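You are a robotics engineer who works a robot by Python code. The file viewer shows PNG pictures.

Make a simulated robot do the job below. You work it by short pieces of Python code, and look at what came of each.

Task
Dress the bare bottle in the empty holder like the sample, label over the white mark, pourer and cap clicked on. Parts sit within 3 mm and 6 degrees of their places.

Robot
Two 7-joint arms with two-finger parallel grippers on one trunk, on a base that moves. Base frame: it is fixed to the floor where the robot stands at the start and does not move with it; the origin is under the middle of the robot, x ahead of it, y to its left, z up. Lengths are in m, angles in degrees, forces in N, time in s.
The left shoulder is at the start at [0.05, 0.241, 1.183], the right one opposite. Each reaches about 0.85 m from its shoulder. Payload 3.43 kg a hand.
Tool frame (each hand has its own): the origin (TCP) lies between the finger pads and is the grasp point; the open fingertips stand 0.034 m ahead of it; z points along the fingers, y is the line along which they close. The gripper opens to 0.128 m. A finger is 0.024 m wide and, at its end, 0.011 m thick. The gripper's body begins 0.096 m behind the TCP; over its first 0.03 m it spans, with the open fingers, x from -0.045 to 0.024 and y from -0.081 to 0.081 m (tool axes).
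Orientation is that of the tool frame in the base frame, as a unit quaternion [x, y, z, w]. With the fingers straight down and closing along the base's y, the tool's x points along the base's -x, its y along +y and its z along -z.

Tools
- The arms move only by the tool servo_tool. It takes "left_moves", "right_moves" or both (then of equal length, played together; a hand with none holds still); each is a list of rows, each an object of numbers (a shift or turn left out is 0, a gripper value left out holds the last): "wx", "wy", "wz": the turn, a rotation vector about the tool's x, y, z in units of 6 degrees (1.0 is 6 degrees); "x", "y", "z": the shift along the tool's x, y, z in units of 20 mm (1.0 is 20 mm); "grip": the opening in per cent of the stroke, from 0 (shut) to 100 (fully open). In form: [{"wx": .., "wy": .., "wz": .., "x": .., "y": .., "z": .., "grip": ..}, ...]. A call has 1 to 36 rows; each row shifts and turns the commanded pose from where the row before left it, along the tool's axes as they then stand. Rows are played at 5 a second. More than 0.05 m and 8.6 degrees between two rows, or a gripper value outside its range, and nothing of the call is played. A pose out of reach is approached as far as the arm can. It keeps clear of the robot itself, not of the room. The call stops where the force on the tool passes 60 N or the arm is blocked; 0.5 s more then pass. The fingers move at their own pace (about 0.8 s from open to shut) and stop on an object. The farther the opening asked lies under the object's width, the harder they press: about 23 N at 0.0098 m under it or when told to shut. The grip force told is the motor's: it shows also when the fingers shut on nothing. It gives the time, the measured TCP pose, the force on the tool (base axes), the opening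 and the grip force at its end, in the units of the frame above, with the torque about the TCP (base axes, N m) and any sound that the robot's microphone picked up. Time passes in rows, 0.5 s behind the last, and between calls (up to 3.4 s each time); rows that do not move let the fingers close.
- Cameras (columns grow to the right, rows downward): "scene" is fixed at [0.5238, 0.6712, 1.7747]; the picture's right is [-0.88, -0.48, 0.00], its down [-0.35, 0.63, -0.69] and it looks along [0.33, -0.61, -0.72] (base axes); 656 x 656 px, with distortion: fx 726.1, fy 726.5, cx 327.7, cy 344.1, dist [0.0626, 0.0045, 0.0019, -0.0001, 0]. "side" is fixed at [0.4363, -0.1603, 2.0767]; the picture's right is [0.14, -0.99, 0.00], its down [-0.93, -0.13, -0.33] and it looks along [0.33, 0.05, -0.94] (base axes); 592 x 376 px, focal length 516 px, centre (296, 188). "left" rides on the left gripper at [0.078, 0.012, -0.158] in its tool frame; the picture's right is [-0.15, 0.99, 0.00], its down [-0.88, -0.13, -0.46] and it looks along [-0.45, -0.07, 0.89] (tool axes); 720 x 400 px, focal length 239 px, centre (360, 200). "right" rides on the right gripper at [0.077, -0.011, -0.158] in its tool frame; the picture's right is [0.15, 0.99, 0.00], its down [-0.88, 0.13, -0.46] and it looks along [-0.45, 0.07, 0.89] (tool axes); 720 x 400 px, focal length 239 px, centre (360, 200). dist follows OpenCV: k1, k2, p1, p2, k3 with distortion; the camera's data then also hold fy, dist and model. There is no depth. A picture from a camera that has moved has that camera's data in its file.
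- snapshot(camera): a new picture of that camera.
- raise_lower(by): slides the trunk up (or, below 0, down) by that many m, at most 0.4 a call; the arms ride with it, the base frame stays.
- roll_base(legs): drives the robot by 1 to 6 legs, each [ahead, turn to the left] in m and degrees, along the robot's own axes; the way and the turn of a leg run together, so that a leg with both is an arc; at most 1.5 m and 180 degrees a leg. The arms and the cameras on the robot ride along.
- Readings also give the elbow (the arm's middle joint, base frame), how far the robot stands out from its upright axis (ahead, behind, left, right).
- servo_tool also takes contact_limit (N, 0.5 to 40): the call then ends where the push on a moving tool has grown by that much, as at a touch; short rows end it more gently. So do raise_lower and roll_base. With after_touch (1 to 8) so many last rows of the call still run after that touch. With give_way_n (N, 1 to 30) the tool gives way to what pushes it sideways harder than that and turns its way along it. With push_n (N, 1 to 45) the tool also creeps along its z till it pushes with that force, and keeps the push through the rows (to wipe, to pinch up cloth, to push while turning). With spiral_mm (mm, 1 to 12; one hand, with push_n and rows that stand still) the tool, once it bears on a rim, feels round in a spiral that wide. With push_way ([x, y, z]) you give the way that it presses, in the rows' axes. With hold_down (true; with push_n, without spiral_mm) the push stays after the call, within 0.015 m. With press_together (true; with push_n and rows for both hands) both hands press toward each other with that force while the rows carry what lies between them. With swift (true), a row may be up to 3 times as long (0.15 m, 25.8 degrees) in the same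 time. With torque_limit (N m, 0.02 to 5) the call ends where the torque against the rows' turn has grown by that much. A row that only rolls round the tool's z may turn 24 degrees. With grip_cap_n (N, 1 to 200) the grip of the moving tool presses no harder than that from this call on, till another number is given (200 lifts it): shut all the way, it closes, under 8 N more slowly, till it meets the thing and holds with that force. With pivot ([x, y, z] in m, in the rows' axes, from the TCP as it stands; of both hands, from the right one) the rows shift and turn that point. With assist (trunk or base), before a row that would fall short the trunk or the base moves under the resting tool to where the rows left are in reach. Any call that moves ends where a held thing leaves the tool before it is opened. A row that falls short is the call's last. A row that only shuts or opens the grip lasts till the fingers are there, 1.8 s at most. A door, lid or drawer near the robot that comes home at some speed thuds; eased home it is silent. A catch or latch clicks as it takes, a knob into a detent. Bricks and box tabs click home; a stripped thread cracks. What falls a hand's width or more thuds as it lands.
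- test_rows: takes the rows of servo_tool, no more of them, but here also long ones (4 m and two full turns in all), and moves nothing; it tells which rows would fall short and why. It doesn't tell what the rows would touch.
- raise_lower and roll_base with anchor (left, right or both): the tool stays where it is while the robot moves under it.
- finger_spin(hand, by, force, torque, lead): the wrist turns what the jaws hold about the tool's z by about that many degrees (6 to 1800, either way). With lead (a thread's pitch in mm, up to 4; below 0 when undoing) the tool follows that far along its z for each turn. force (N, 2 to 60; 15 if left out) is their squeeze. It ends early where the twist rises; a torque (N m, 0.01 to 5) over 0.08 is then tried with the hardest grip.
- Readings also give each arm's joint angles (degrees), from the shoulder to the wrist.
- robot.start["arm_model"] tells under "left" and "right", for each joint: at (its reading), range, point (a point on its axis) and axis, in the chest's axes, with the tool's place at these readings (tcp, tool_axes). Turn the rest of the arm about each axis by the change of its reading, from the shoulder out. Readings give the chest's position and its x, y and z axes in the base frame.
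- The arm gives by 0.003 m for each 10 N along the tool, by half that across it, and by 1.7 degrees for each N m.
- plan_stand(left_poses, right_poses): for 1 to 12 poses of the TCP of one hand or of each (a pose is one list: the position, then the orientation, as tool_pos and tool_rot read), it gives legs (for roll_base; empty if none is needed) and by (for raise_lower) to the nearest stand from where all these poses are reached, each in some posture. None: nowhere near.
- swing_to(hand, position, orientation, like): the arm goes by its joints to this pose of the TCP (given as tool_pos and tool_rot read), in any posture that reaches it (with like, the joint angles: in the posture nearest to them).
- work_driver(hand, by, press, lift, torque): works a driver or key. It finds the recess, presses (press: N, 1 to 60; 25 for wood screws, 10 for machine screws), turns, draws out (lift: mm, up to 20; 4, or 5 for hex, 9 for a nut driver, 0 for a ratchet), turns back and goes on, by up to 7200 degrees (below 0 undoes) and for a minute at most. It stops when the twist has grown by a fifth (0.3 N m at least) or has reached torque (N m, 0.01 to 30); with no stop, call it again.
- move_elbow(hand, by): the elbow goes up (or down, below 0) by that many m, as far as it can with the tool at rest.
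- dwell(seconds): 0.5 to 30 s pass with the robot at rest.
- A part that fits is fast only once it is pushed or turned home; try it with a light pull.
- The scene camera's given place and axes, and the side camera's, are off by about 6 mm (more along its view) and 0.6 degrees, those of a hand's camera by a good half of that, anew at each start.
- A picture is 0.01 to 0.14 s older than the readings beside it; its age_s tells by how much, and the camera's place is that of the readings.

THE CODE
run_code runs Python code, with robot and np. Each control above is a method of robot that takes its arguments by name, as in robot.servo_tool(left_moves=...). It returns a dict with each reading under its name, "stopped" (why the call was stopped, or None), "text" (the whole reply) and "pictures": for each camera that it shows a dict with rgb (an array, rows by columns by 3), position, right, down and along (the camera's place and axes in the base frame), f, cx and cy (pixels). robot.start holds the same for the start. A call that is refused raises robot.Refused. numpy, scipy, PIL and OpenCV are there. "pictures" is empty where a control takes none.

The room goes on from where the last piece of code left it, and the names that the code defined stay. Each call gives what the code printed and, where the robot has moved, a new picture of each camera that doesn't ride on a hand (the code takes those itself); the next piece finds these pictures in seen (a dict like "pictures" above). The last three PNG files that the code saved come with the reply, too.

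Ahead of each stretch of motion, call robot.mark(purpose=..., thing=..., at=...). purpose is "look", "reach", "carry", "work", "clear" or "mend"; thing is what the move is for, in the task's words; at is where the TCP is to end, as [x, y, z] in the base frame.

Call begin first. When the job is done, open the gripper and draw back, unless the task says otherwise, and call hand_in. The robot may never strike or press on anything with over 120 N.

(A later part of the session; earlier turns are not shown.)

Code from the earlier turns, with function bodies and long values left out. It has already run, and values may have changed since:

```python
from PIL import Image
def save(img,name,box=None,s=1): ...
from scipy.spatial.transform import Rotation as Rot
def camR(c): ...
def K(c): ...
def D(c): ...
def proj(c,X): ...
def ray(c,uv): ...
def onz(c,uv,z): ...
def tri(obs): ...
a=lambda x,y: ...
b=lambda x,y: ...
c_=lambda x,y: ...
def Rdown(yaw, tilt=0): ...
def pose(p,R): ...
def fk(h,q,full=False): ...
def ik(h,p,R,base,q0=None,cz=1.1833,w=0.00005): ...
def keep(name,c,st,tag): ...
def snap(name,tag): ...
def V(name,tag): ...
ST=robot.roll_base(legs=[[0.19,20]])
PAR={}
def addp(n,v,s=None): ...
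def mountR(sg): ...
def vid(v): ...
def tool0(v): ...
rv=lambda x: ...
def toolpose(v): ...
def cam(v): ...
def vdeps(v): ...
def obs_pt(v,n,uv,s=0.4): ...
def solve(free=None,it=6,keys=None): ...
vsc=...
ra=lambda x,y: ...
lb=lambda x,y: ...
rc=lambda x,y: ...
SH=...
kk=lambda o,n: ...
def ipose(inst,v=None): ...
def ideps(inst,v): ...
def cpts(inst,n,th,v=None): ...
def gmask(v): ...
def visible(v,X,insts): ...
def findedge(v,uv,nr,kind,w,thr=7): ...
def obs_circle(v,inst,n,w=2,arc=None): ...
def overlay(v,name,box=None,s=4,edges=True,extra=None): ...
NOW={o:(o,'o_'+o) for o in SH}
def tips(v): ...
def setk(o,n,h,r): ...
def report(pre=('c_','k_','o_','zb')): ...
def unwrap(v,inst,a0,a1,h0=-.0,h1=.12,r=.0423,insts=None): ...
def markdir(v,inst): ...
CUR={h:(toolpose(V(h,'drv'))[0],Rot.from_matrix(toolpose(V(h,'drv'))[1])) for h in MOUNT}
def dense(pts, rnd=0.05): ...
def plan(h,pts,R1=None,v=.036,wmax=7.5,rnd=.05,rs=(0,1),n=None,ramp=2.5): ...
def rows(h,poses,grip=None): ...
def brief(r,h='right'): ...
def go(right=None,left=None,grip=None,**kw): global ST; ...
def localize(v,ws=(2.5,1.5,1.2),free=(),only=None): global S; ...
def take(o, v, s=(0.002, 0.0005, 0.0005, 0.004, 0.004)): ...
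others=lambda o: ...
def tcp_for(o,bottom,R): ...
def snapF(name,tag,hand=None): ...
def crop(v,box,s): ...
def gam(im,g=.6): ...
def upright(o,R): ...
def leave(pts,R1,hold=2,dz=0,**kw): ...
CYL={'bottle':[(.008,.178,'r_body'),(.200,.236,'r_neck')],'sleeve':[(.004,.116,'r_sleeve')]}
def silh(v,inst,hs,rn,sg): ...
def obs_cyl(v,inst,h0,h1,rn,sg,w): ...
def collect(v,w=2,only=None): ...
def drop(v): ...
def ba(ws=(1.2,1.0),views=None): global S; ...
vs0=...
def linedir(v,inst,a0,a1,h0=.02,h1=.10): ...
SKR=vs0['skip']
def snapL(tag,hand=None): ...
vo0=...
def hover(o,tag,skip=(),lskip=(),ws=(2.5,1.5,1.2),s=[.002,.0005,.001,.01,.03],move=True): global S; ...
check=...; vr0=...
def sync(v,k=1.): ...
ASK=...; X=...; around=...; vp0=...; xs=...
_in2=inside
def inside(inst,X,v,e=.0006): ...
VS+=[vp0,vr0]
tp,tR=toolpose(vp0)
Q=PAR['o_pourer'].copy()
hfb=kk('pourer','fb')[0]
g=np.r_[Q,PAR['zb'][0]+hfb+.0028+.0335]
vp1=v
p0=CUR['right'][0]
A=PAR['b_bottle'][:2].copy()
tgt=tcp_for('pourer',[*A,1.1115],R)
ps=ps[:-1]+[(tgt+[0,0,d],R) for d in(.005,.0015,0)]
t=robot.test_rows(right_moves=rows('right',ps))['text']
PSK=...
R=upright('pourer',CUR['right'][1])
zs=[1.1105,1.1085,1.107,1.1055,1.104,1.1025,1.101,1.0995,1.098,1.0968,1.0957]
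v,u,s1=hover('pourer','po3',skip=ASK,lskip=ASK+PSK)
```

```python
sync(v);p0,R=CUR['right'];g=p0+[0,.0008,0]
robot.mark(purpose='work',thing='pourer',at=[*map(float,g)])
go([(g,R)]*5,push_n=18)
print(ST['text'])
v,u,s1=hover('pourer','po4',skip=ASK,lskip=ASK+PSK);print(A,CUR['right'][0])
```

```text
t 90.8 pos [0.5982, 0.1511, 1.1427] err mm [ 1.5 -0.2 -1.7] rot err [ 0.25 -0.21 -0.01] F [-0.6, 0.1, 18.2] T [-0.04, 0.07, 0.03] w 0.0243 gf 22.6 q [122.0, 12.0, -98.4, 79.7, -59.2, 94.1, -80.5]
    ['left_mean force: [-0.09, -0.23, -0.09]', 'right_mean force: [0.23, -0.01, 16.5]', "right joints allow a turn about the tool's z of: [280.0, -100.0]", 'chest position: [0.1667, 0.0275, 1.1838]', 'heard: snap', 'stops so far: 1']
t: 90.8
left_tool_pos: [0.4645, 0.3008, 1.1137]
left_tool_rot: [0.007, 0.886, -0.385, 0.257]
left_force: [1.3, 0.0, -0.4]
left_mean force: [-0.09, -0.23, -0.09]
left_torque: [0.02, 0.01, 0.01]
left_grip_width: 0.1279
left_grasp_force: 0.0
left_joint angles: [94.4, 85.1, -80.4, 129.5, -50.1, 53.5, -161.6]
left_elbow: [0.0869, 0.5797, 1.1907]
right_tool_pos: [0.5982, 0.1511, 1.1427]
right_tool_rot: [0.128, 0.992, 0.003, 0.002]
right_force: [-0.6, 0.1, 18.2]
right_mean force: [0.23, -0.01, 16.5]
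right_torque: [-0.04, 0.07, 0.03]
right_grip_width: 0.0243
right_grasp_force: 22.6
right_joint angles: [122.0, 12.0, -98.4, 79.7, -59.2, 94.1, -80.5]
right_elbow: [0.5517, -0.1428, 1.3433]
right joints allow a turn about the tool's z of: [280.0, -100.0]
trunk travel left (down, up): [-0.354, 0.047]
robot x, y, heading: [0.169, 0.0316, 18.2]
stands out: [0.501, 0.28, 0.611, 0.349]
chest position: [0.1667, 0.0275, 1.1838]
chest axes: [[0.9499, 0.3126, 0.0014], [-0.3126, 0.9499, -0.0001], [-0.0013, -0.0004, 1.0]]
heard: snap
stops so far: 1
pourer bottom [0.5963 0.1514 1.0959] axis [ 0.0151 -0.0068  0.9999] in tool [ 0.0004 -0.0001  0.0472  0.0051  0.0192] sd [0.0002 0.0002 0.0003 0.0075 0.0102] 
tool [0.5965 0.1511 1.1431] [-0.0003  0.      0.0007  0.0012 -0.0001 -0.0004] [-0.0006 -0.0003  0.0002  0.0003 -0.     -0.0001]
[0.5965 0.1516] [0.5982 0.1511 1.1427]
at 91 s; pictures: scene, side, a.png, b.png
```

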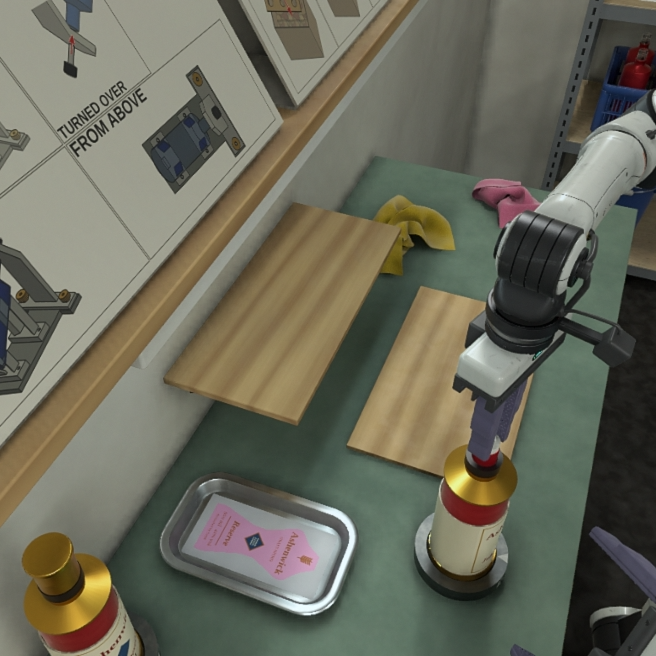

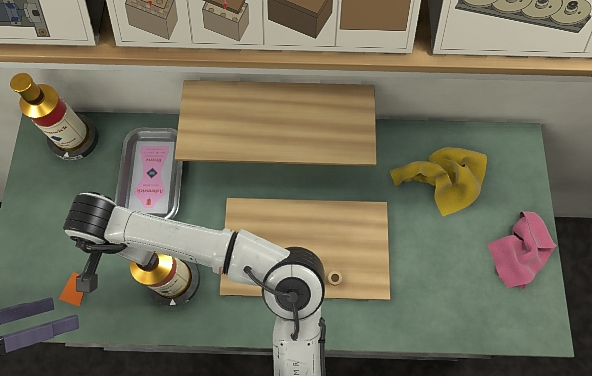

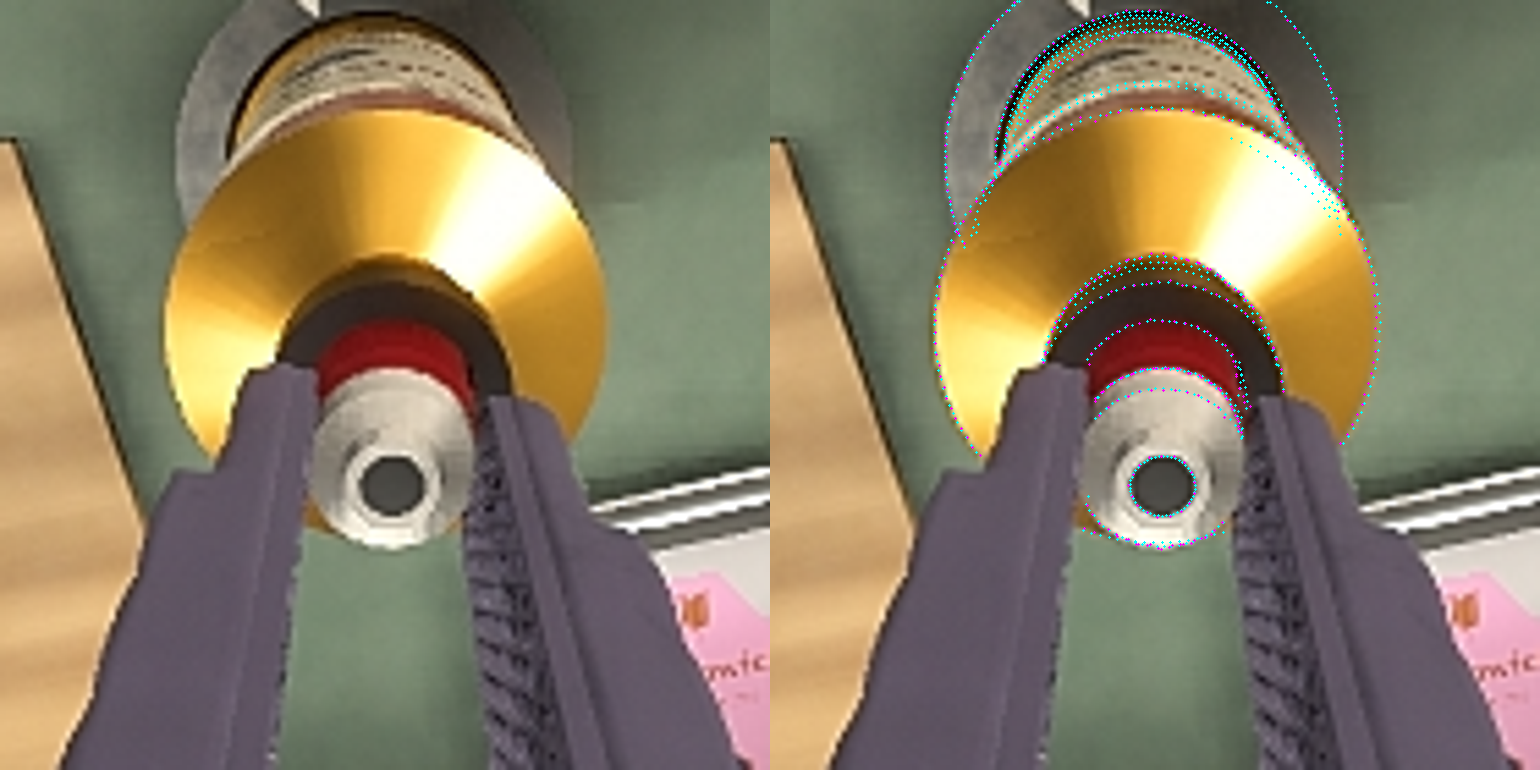

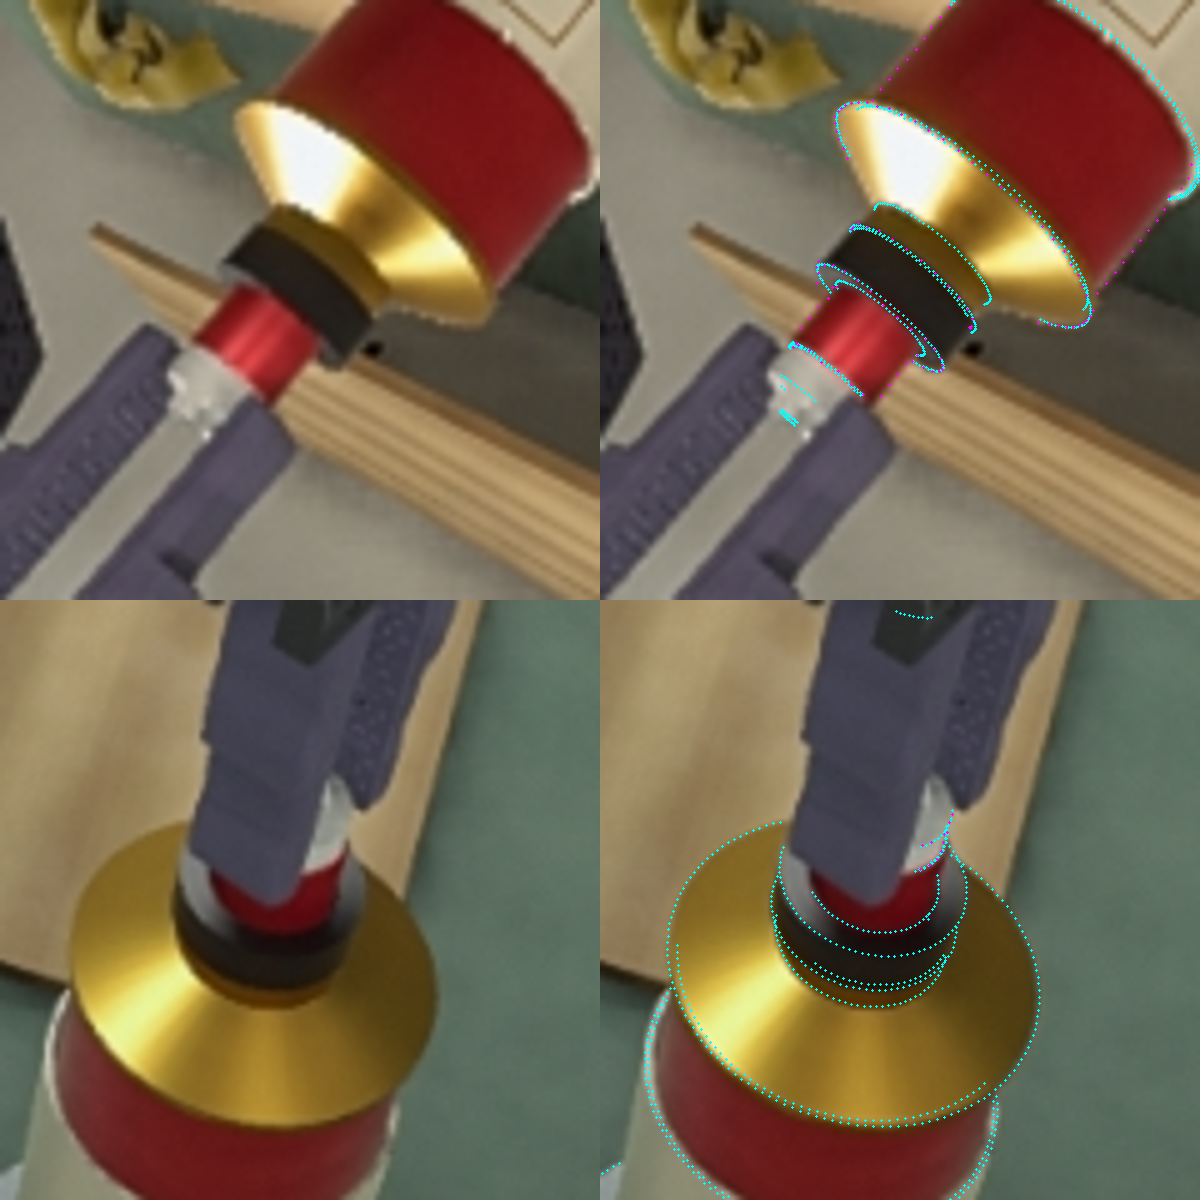

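```python
sync(v);p0,R=CUR['right']
go([(p0,R)]*4,push_n=3,push_way=[0,0,-1])
v,u,s1=hover('pourer','po5',skip=ASK,lskip=ASK+PSK);print(A,CUR['right'][0])
```

```text
t 92.0 pos [0.5985, 0.1514, 1.1448] err mm [2.  0.3 1.7] rot err [-0.41  0.16 -0.02] F [-0.9, 0.0, -6.0] T [-0.02, 0.0, 0.02] w 0.0243 gf 23.1 q [122.1, 11.7, -98.1, 79.1, -59.1, 94.8, -80.6]
    ['left_mean force: [0.17, 0.06, -0.09]', 'right_mean force: [-0.3, 0.12, -1.06]', "right joints allow a turn about the tool's z of: [280.0, -90.0]", 'chest position: [0.1676, 0.0277, 1.1841]', 'stops so far: 1']
pourer bottom [0.5962 0.1515 1.0968] axis [0.0109 0.005  0.9999] in tool [ 0.0002 -0.0002  0.0474  0.0078  0.0144] sd [0.0002 0.0002 0.0003 0.0074 0.0105] 
tool [0.5963 0.1516 1.1441] [-0.0014 -0.0001 -0.0004 -0.0013 -0.0036  0.0001] [ 0.0015 -0.0007 -0.0021 -0.0014 -0.002  -0.    ]
[0.5965 0.1516] [0.5985 0.1514 1.1448]
at 92 s; pictures: scene, side, a.png, b.png
```

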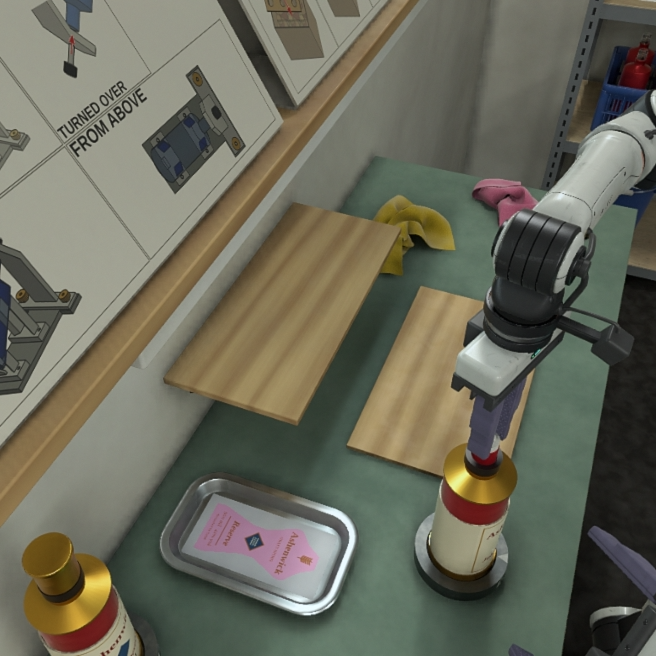

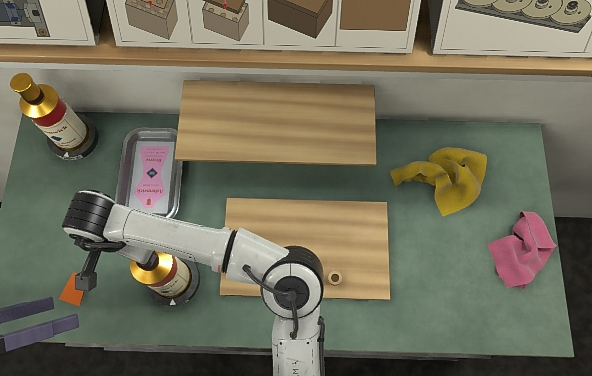

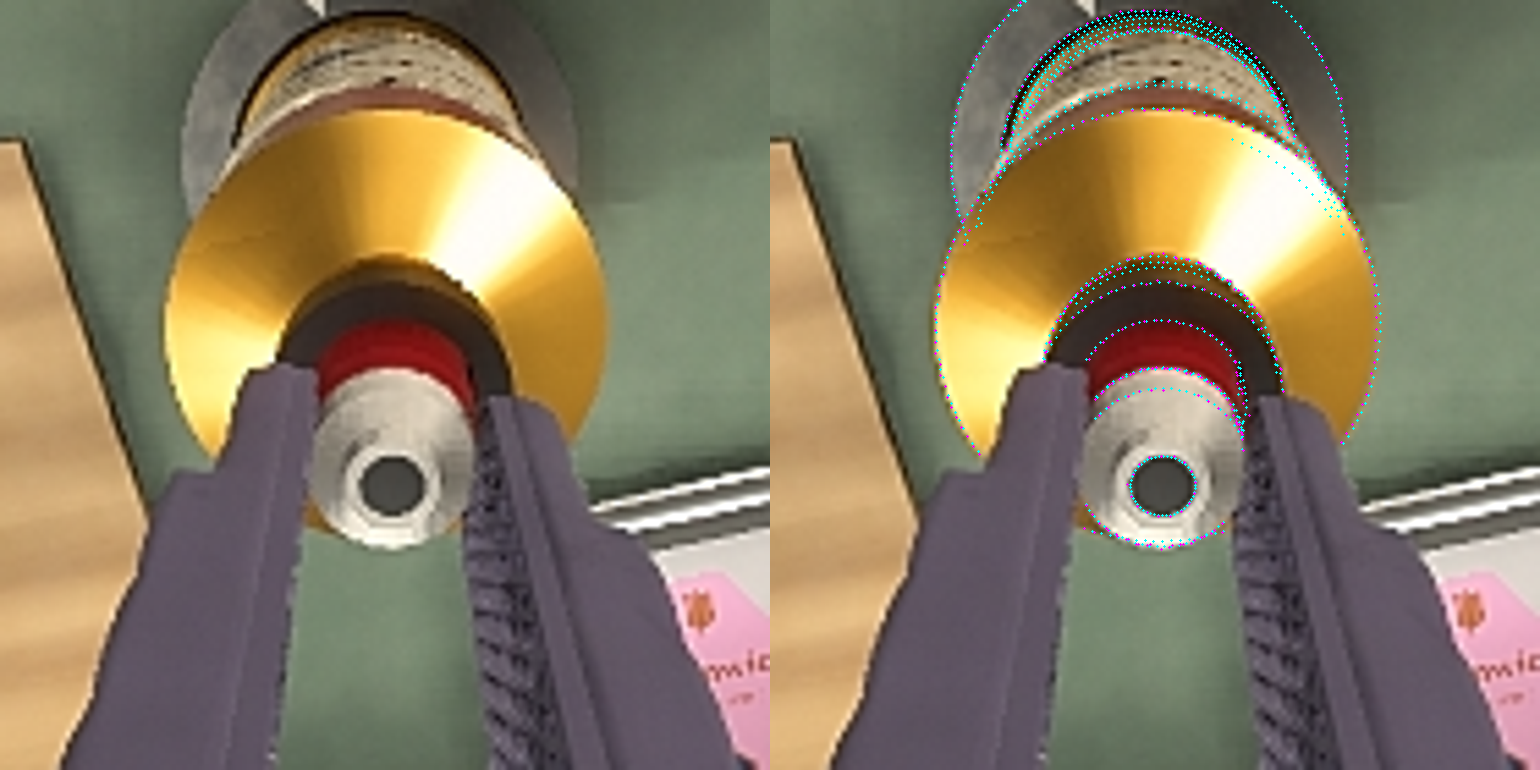

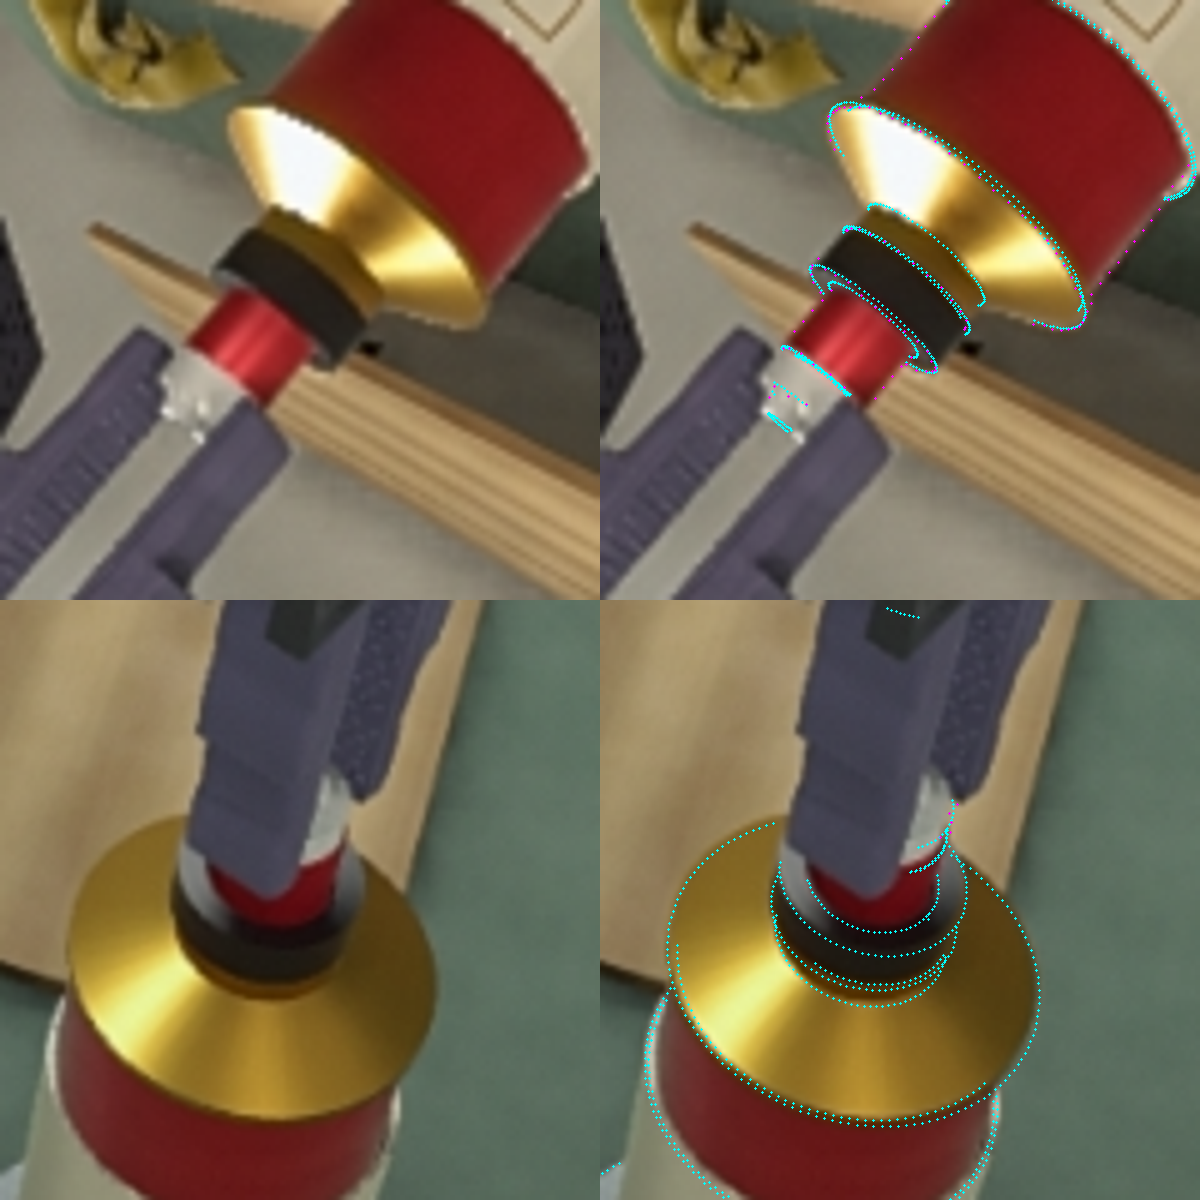

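```python
p_,R_=tool0(v);CUR['right']=(p_+[-.0004,0,.0006],Rot.from_matrix(R_));p0=CUR['right'][0].copy();Cp=PAR['o_cap'].copy()
ps=leave([[p0[0],p0[1],1.19],[Cp[0]-.001,Cp[1]+.005,1.08],[*Cp,.927]],Rdown(-15),hold=3,dz=-.0025,rnd=[.025,.1],rs=(.12,.6));ps+=[(np.r_[Cp,.923],Rdown(-15))]
print([(round(np.linalg.norm(p[:2]-A),3),round(p[2]-.034,3)) for p,_ in ps])
t=robot.test_rows(right_moves=rows('right',ps))['text'];print(t)
```

```text
[(np.float64(0.001), np.float64(1.109)), (np.float64(0.001), np.float64(1.109)), (np.float64(0.001), np.float64(1.109)), (np.float64(0.001), np.float64(1.123)), (np.float64(0.008), np.float64(1.149)), (np.float64(0.042), np.float64(1.14)), (np.float64(0.075), np.float64(1.128)), (np.float64(0.109), np.float64(1.115)), (np.float64(0.142), np.float64(1.103)), (np.float64(0.175), np.float64(1.09)), (np.float64(0.209), np.float64(1.077)), (np.float64(0.24), np.float64(1.06)), (np.float64(0.266), np.float64(1.036)), (np.float64(0.284), np.float64(1.005)), (np.float64(0.294), np.float64(0.971)), (np.float64(0.297), np.float64(0.936)), (np.float64(0.298), np.float64(0.907)), (np.float64(0.298), np.float64(0.893)), (np.float64(0.298), np.float64(0.889))]
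every row is in reach
at 92 s; pictures: scene, side
```

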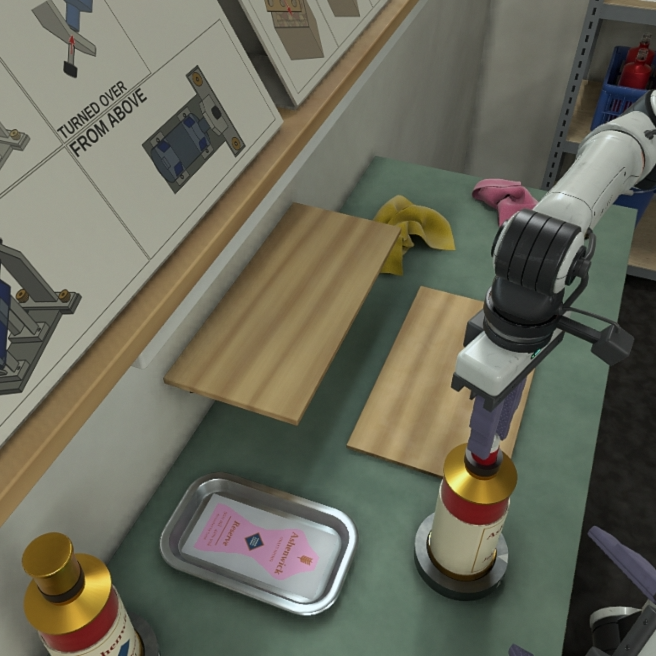

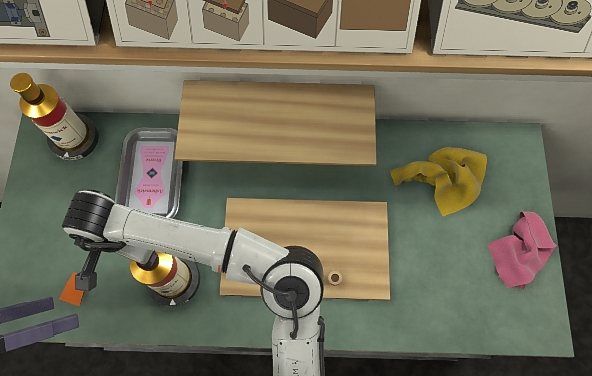

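```python
robot.mark(purpose='clear',thing='pourer',at=[*map(float,ps[0][0])])
go(ps[:3],grip={2:.048})
robot.mark(purpose='reach',thing='cap',at=[*map(float,Cp),.922])
go(ps[3:],grip={4:.068})
addp('a_pourer',[*A,1.0962],.002);NOW['pourer']=('pourer','a_pourer')
v=snap('right','ca0');v['insts']=list(NOW.values());v['skip']=SKR+ASK;localize(v,only=['cork','cap','holder','sleeve']);va0=v
ASK+=[('bottle','top'),('bottle','in'),('pourer','bot')]
u,s1,s2=check('ca0',['a_pourer','a_ring','a_cone','b_bottle','a_sleeve'])
print('frame line',linedir(u,NOW['sleeve'],115,135,.03,.07),linedir(s1,NOW['sleeve'],115,135,.03,.07),linedir(s2,NOW['sleeve'],253,275,.03,.07))
overlay(v,'a.png',(160,0,720,280),2.8)
X=np.r_[Cp,.885];xs=[vsc,vs0,vo0,va0]
Image.fromarray(np.vstack([np.hstack([around(x,X,.042,380,ov) for x in xs]) for ov in(0,1)])).save('c.png')
```

```text
t 93.1 pos [0.598, 0.151, 1.145] err mm [ 0.7 -0.7  2.3] rot err [-0.02 -0.03 -0.08] F [0.1, -0.2, -0.6] T [0.02, -0.02, -0.03] w 0.0484 gf 0.1 q [122.1, 11.8, -98.1, 79.3, -59.1, 94.7, -80.5]
    ['left_mean force: [-0.04, 0.15, 0.14]', 'right_mean force: [-0.09, -0.13, -1.94]', "right joints allow a turn about the tool's z of: [280.0, -100.0]", 'chest position: [0.1672, 0.0276, 1.1842]', 'stops so far: 1']
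t 96.6 pos [0.649, -0.1422, 0.9235] err mm [ 0.8 -0.1  0.5] rot err [ 0.21 -0.14 -0.17] F [0.4, -0.5, 0.7] T [-0.02, 0.01, 0.01] w 0.0682 gf 0.0 q [105.0, 66.2, -112.5, 115.3, -88.4, 79.3, -98.8]
    ["right joints allow a turn about the tool's z of: [270.0, -70.0]", 'chest position: [0.1672, 0.0276, 1.1846]', 'stops so far: 1']
tool [ 0.6472 -0.1421  0.9232] -cur [-1.   0.1  0.2] [ 0.38 -0.11 -0.17] sd [0.1 0.1 0.1 0.5 1.  0.3] corr [-0.6  0.  -1.   3.2  0.2 -0.7]
a_pourer [ 596.7  150.6 1096.7] [0.1 0.1 0.1]
a_ring [ 597.   150.8 1073.4] [0.1 0.1 0.2]
a_cone [ 596.5  150.8 1052.2    9.8    1.1] [0.1 0.1 0.1 3.3 3.6]
b_bottle [596.5 151.2 866.4] [0.1 0.3 2. ]
a_sleeve [596.5 151.1 883.8] [0.1 0.1 0.2]
frame line 127.1 126.8 261.4
at 97 s; pictures: scene, side, b.png, a.png, c.png
```

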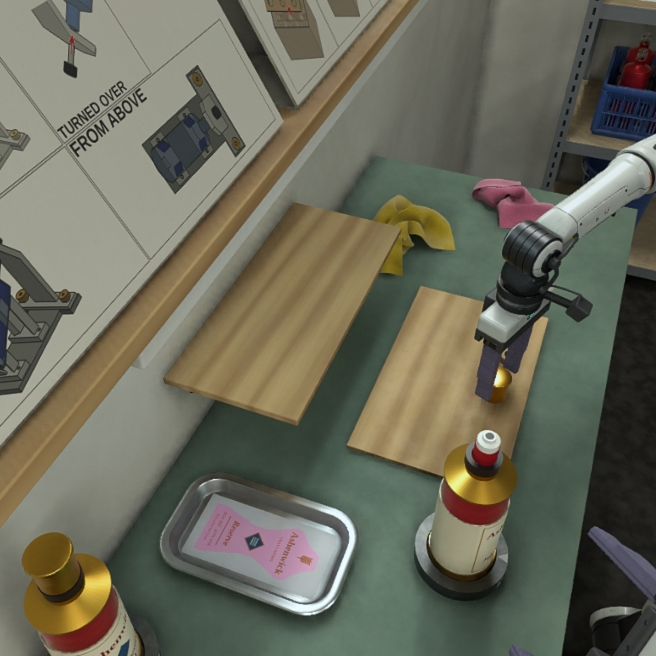

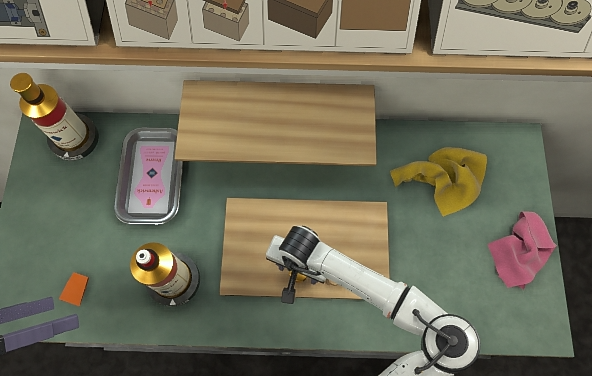

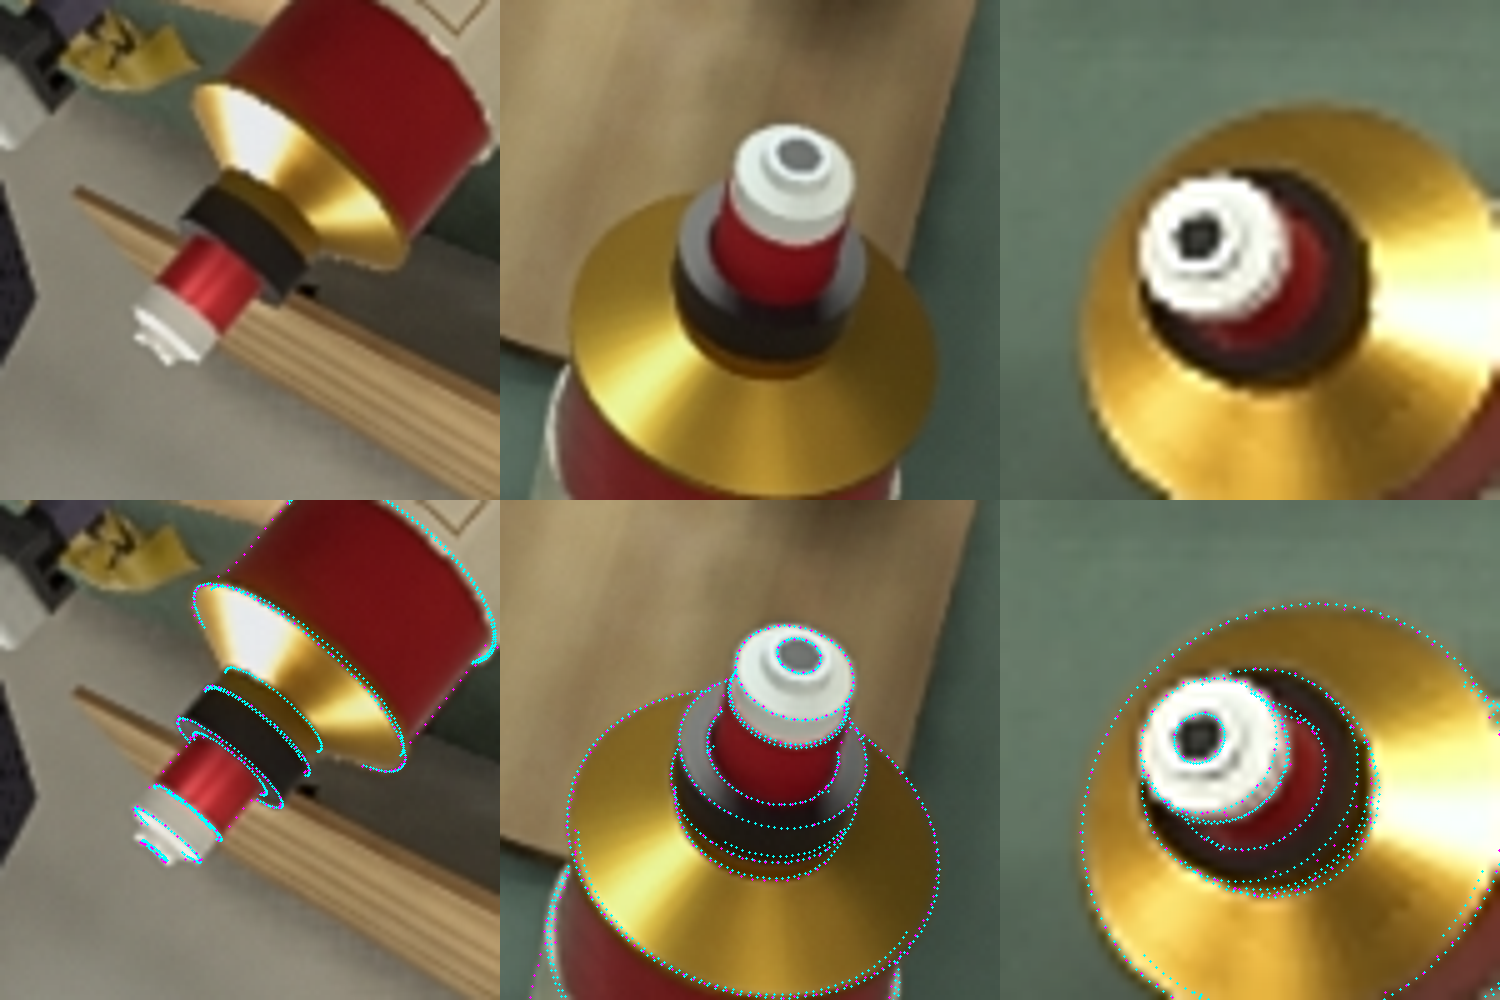

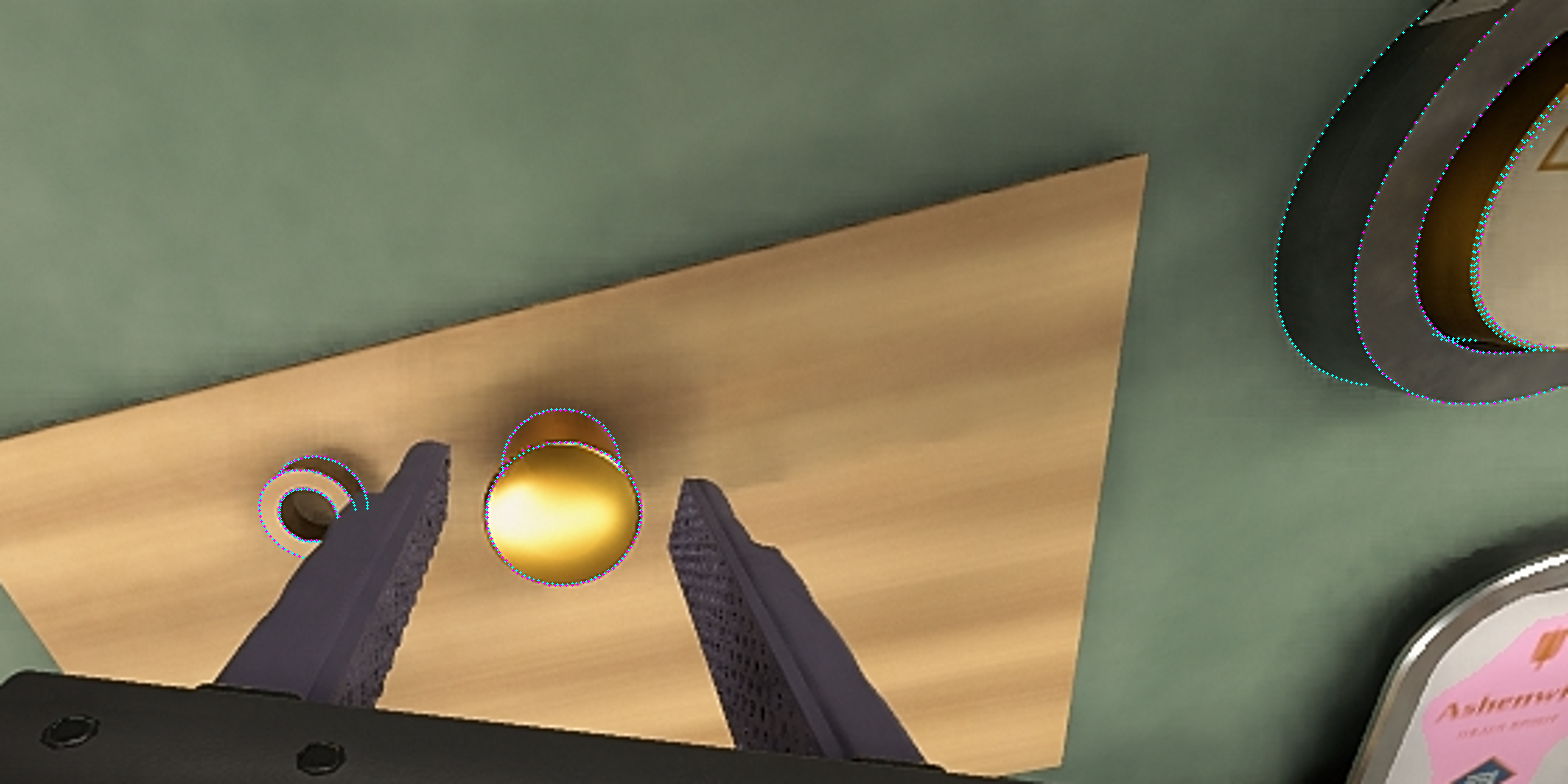

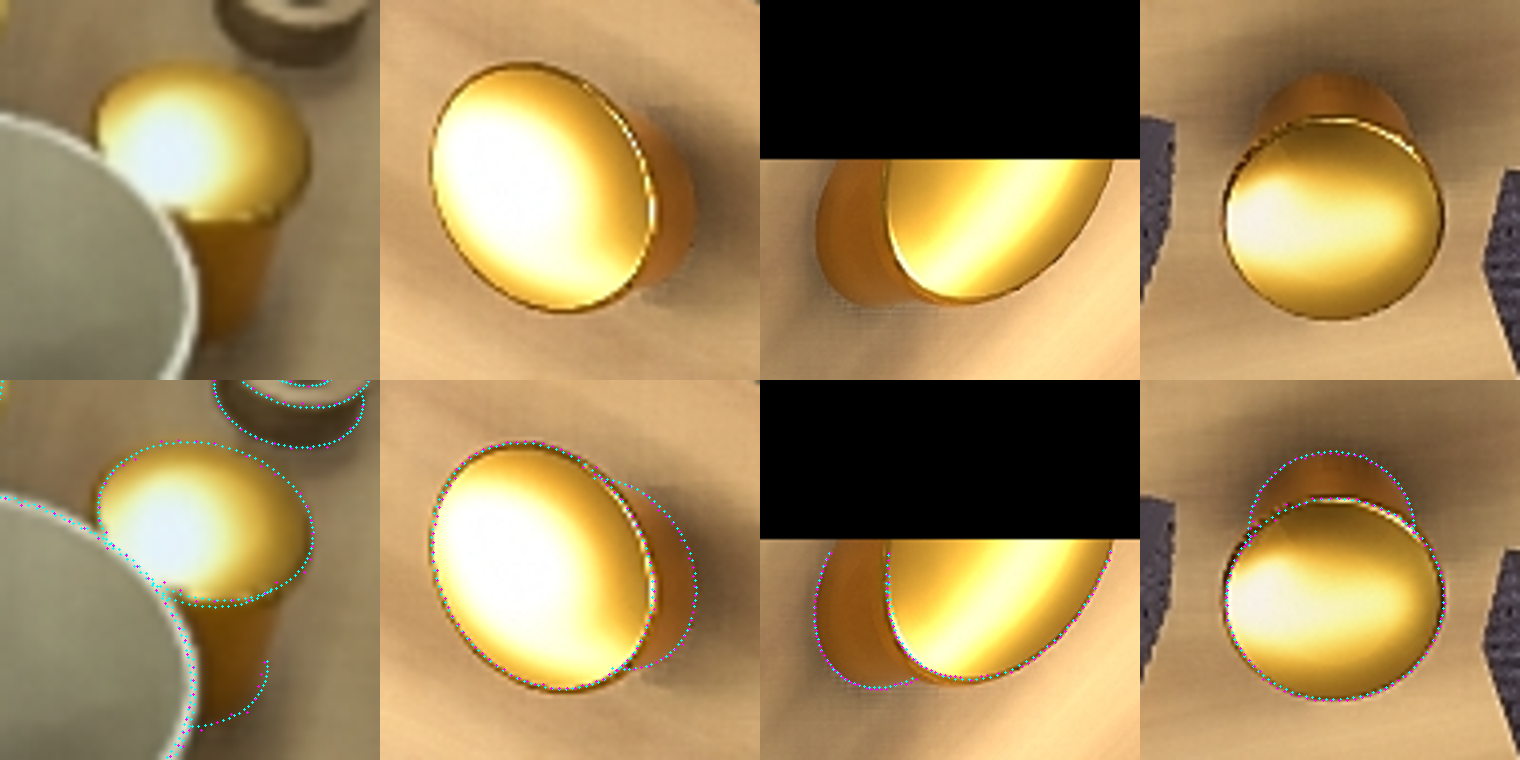

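```python
obs_pt(va0,'p_bd_nl',(160+1147/2.8,155/2.8),.4);obs_pt(va0,'p_bd_fl',(160+1061/2.8,765/2.8),.4)
localize(va0,(1.5,1.2),only=['cork','cap','holder','sleeve'])
sync(va0,.6);R=Rdown(-15);g=np.r_[Cp,.9215]
go([(g,R)]*2,grip={1:0})
v=snap('right','ca1');v['insts']=list(NOW.values());v['skip']=va0['skip'];localize(v,only=['holder','sleeve','cork','cap']);va1=v
take('cap',v,s=(.002,.0005,.0005,.01,.01));localize(v,(1.5,1.2),['t_cap'],only=['holder','sleeve','cork','cap']);overlay(v,'c.png',(300,125,420,225),7);drop(v)
sync(va1,.6);p0=CUR['right'][0];R=upright('cap',Rdown(-25));A=PAR['a_pourer'][:2].copy();tgt=tcp_for('cap',[*A,1.126],R)
ps=plan('right',[[p0[0],p0[1]+.003,1.01],[p0[0]-.017,p0[1]+.1,1.22],[*tgt[:2],1.228],tgt],R,rnd=[.04,.08,.025],rs=(.2,.7))
ps=ps[:-1]+[(tgt+[0,0,d],R) for d in(.005,.0015,0)]
print([(round(np.linalg.norm(p[:2]-A),3),round(p[2]-.0625,3)) for p,_ in ps])
t=robot.test_rows(right_moves=rows('right',ps))['text'];print(t)
if 'fall short' not in t and .038<ST['right_grip_width']<.048 and np.abs(PAR['t_cap'][3:]).max()<.03:
    robot.mark(purpose='carry',thing='cap',at=[*map(float,tgt[:2]),1.15])
    go(ps)
    CYL['cap']=[(.002,.033,'r_cap')];addp('r_cap',.0202,.001)
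    v,u,s1=hover('cap','ca2',skip=ASK,lskip=ASK+PSK,s=[.002,.001,.001,.02,.03]);print(A,CUR['right'][0])
```

```text
tool [ 0.6472 -0.142   0.9232] -cur [-1.   0.2  0.2] [ 0.33 -0.12 -0.19] sd [0.1 0.1 0.1 0.5 0.9 0.3] corr [-0.6  0.1 -1.   2.5  0.1 -1. ]
t 98.2 pos [0.6499, -0.1414, 0.9233] err mm [1.7 0.7 1.8] rot err [-0.34  0.04 -0.17] F [0.4, -0.5, 2.9] T [-0.04, 0.0, 0.01] w 0.045 gf 23.2 q [106.3, 65.5, -114.3, 114.9, -87.9, 79.0, -98.9]
    ["right joints allow a turn about the tool's z of: [270.0, -70.0]", 'chest position: [0.1677, 0.0298, 1.1841]', 'stops so far: 1']
tool [ 0.6482 -0.1419  0.923 ] -cur [0.1 0.3 1.5] [-0.23  0.04 -0.17] sd [0.1 0.1 0.1 0.6 1.  0.2] corr [-0.3 -0.2 -0.6  1.   0.1 -0.1]
where it stood, in the tool [ 0.  -0.  63.9]
tool [ 0.6482 -0.1419  0.923 ] -cur [0.1 0.2 1.5] [-0.23  0.04 -0.17] sd [0.1 0.1 0.1 0.6 1.  0.2] corr [-0.3 -0.2 -0.6  1.   0.2 -0.1]
t_cap [-0.1  0.2 63.7 -0.8 -1.1] [0.2 0.1 0.3 3.5 3.6]
[(np.float64(0.297), np.float64(0.874)), (np.float64(0.296), np.float64(0.901)), (np.float64(0.293), np.float64(0.935)), (np.float64(0.284), np.float64(0.968)), (np.float64(0.27), np.float64(0.999)), (np.float64(0.255), np.float64(1.03)), (np.float64(0.241), np.float64(1.061)), (np.float64(0.226), np.float64(1.092)), (np.float64(0.207), np.float64(1.12)), (np.float64(0.181), np.float64(1.142)), (np.float64(0.149), np.float64(1.156)), (np.float64(0.115), np.float64(1.161)), (np.float64(0.081), np.float64(1.162)), (np.float64(0.047), np.float64(1.164)), (np.float64(0.013), np.float64(1.163)), (np.float64(0.0), np.float64(1.141)), (np.float64(0.0), np.float64(1.132)), (np.float64(0.0), np.float64(1.129)), (np.float64(0.0), np.float64(1.127))]
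every row is in reach
t 102.3 pos [0.5966, 0.1497, 1.1909] err mm [-0.  -0.7  1.2] rot err [ 0.21 -0.24 -0.07] F [-0.4, 0.1, -0.4] T [-0.04, -0.01, 0.03] w 0.045 gf 23.2 q [126.5, 10.0, -97.5, 73.3, -55.5, 99.4, -72.9]
    ["right joints allow a turn about the tool's z of: [270.0, -100.0]", 'chest position: [0.1665, 0.0278, 1.1843]', 'stops so far: 1']
cap bottom [0.5959 0.15   1.1264] axis [-0.0175 -0.005   0.9998] in tool [-0.0003  0.0001  0.0644 -0.008  -0.012 ] sd [0.0001 0.0001 0.0002 0.0031 0.0026] 
tool [0.5954 0.1498 1.1908] [ 0.0002 -0.0002  0.0001 -0.0006 -0.0012 -0.0003] [ 0.0003  0.     -0.0001 -0.0001  0.0004  0.0002]
[0.5967 0.1506] [0.5966 0.1504 1.1897]
at 102 s; pictures: scene, side, c.png, a.png, b.png
```

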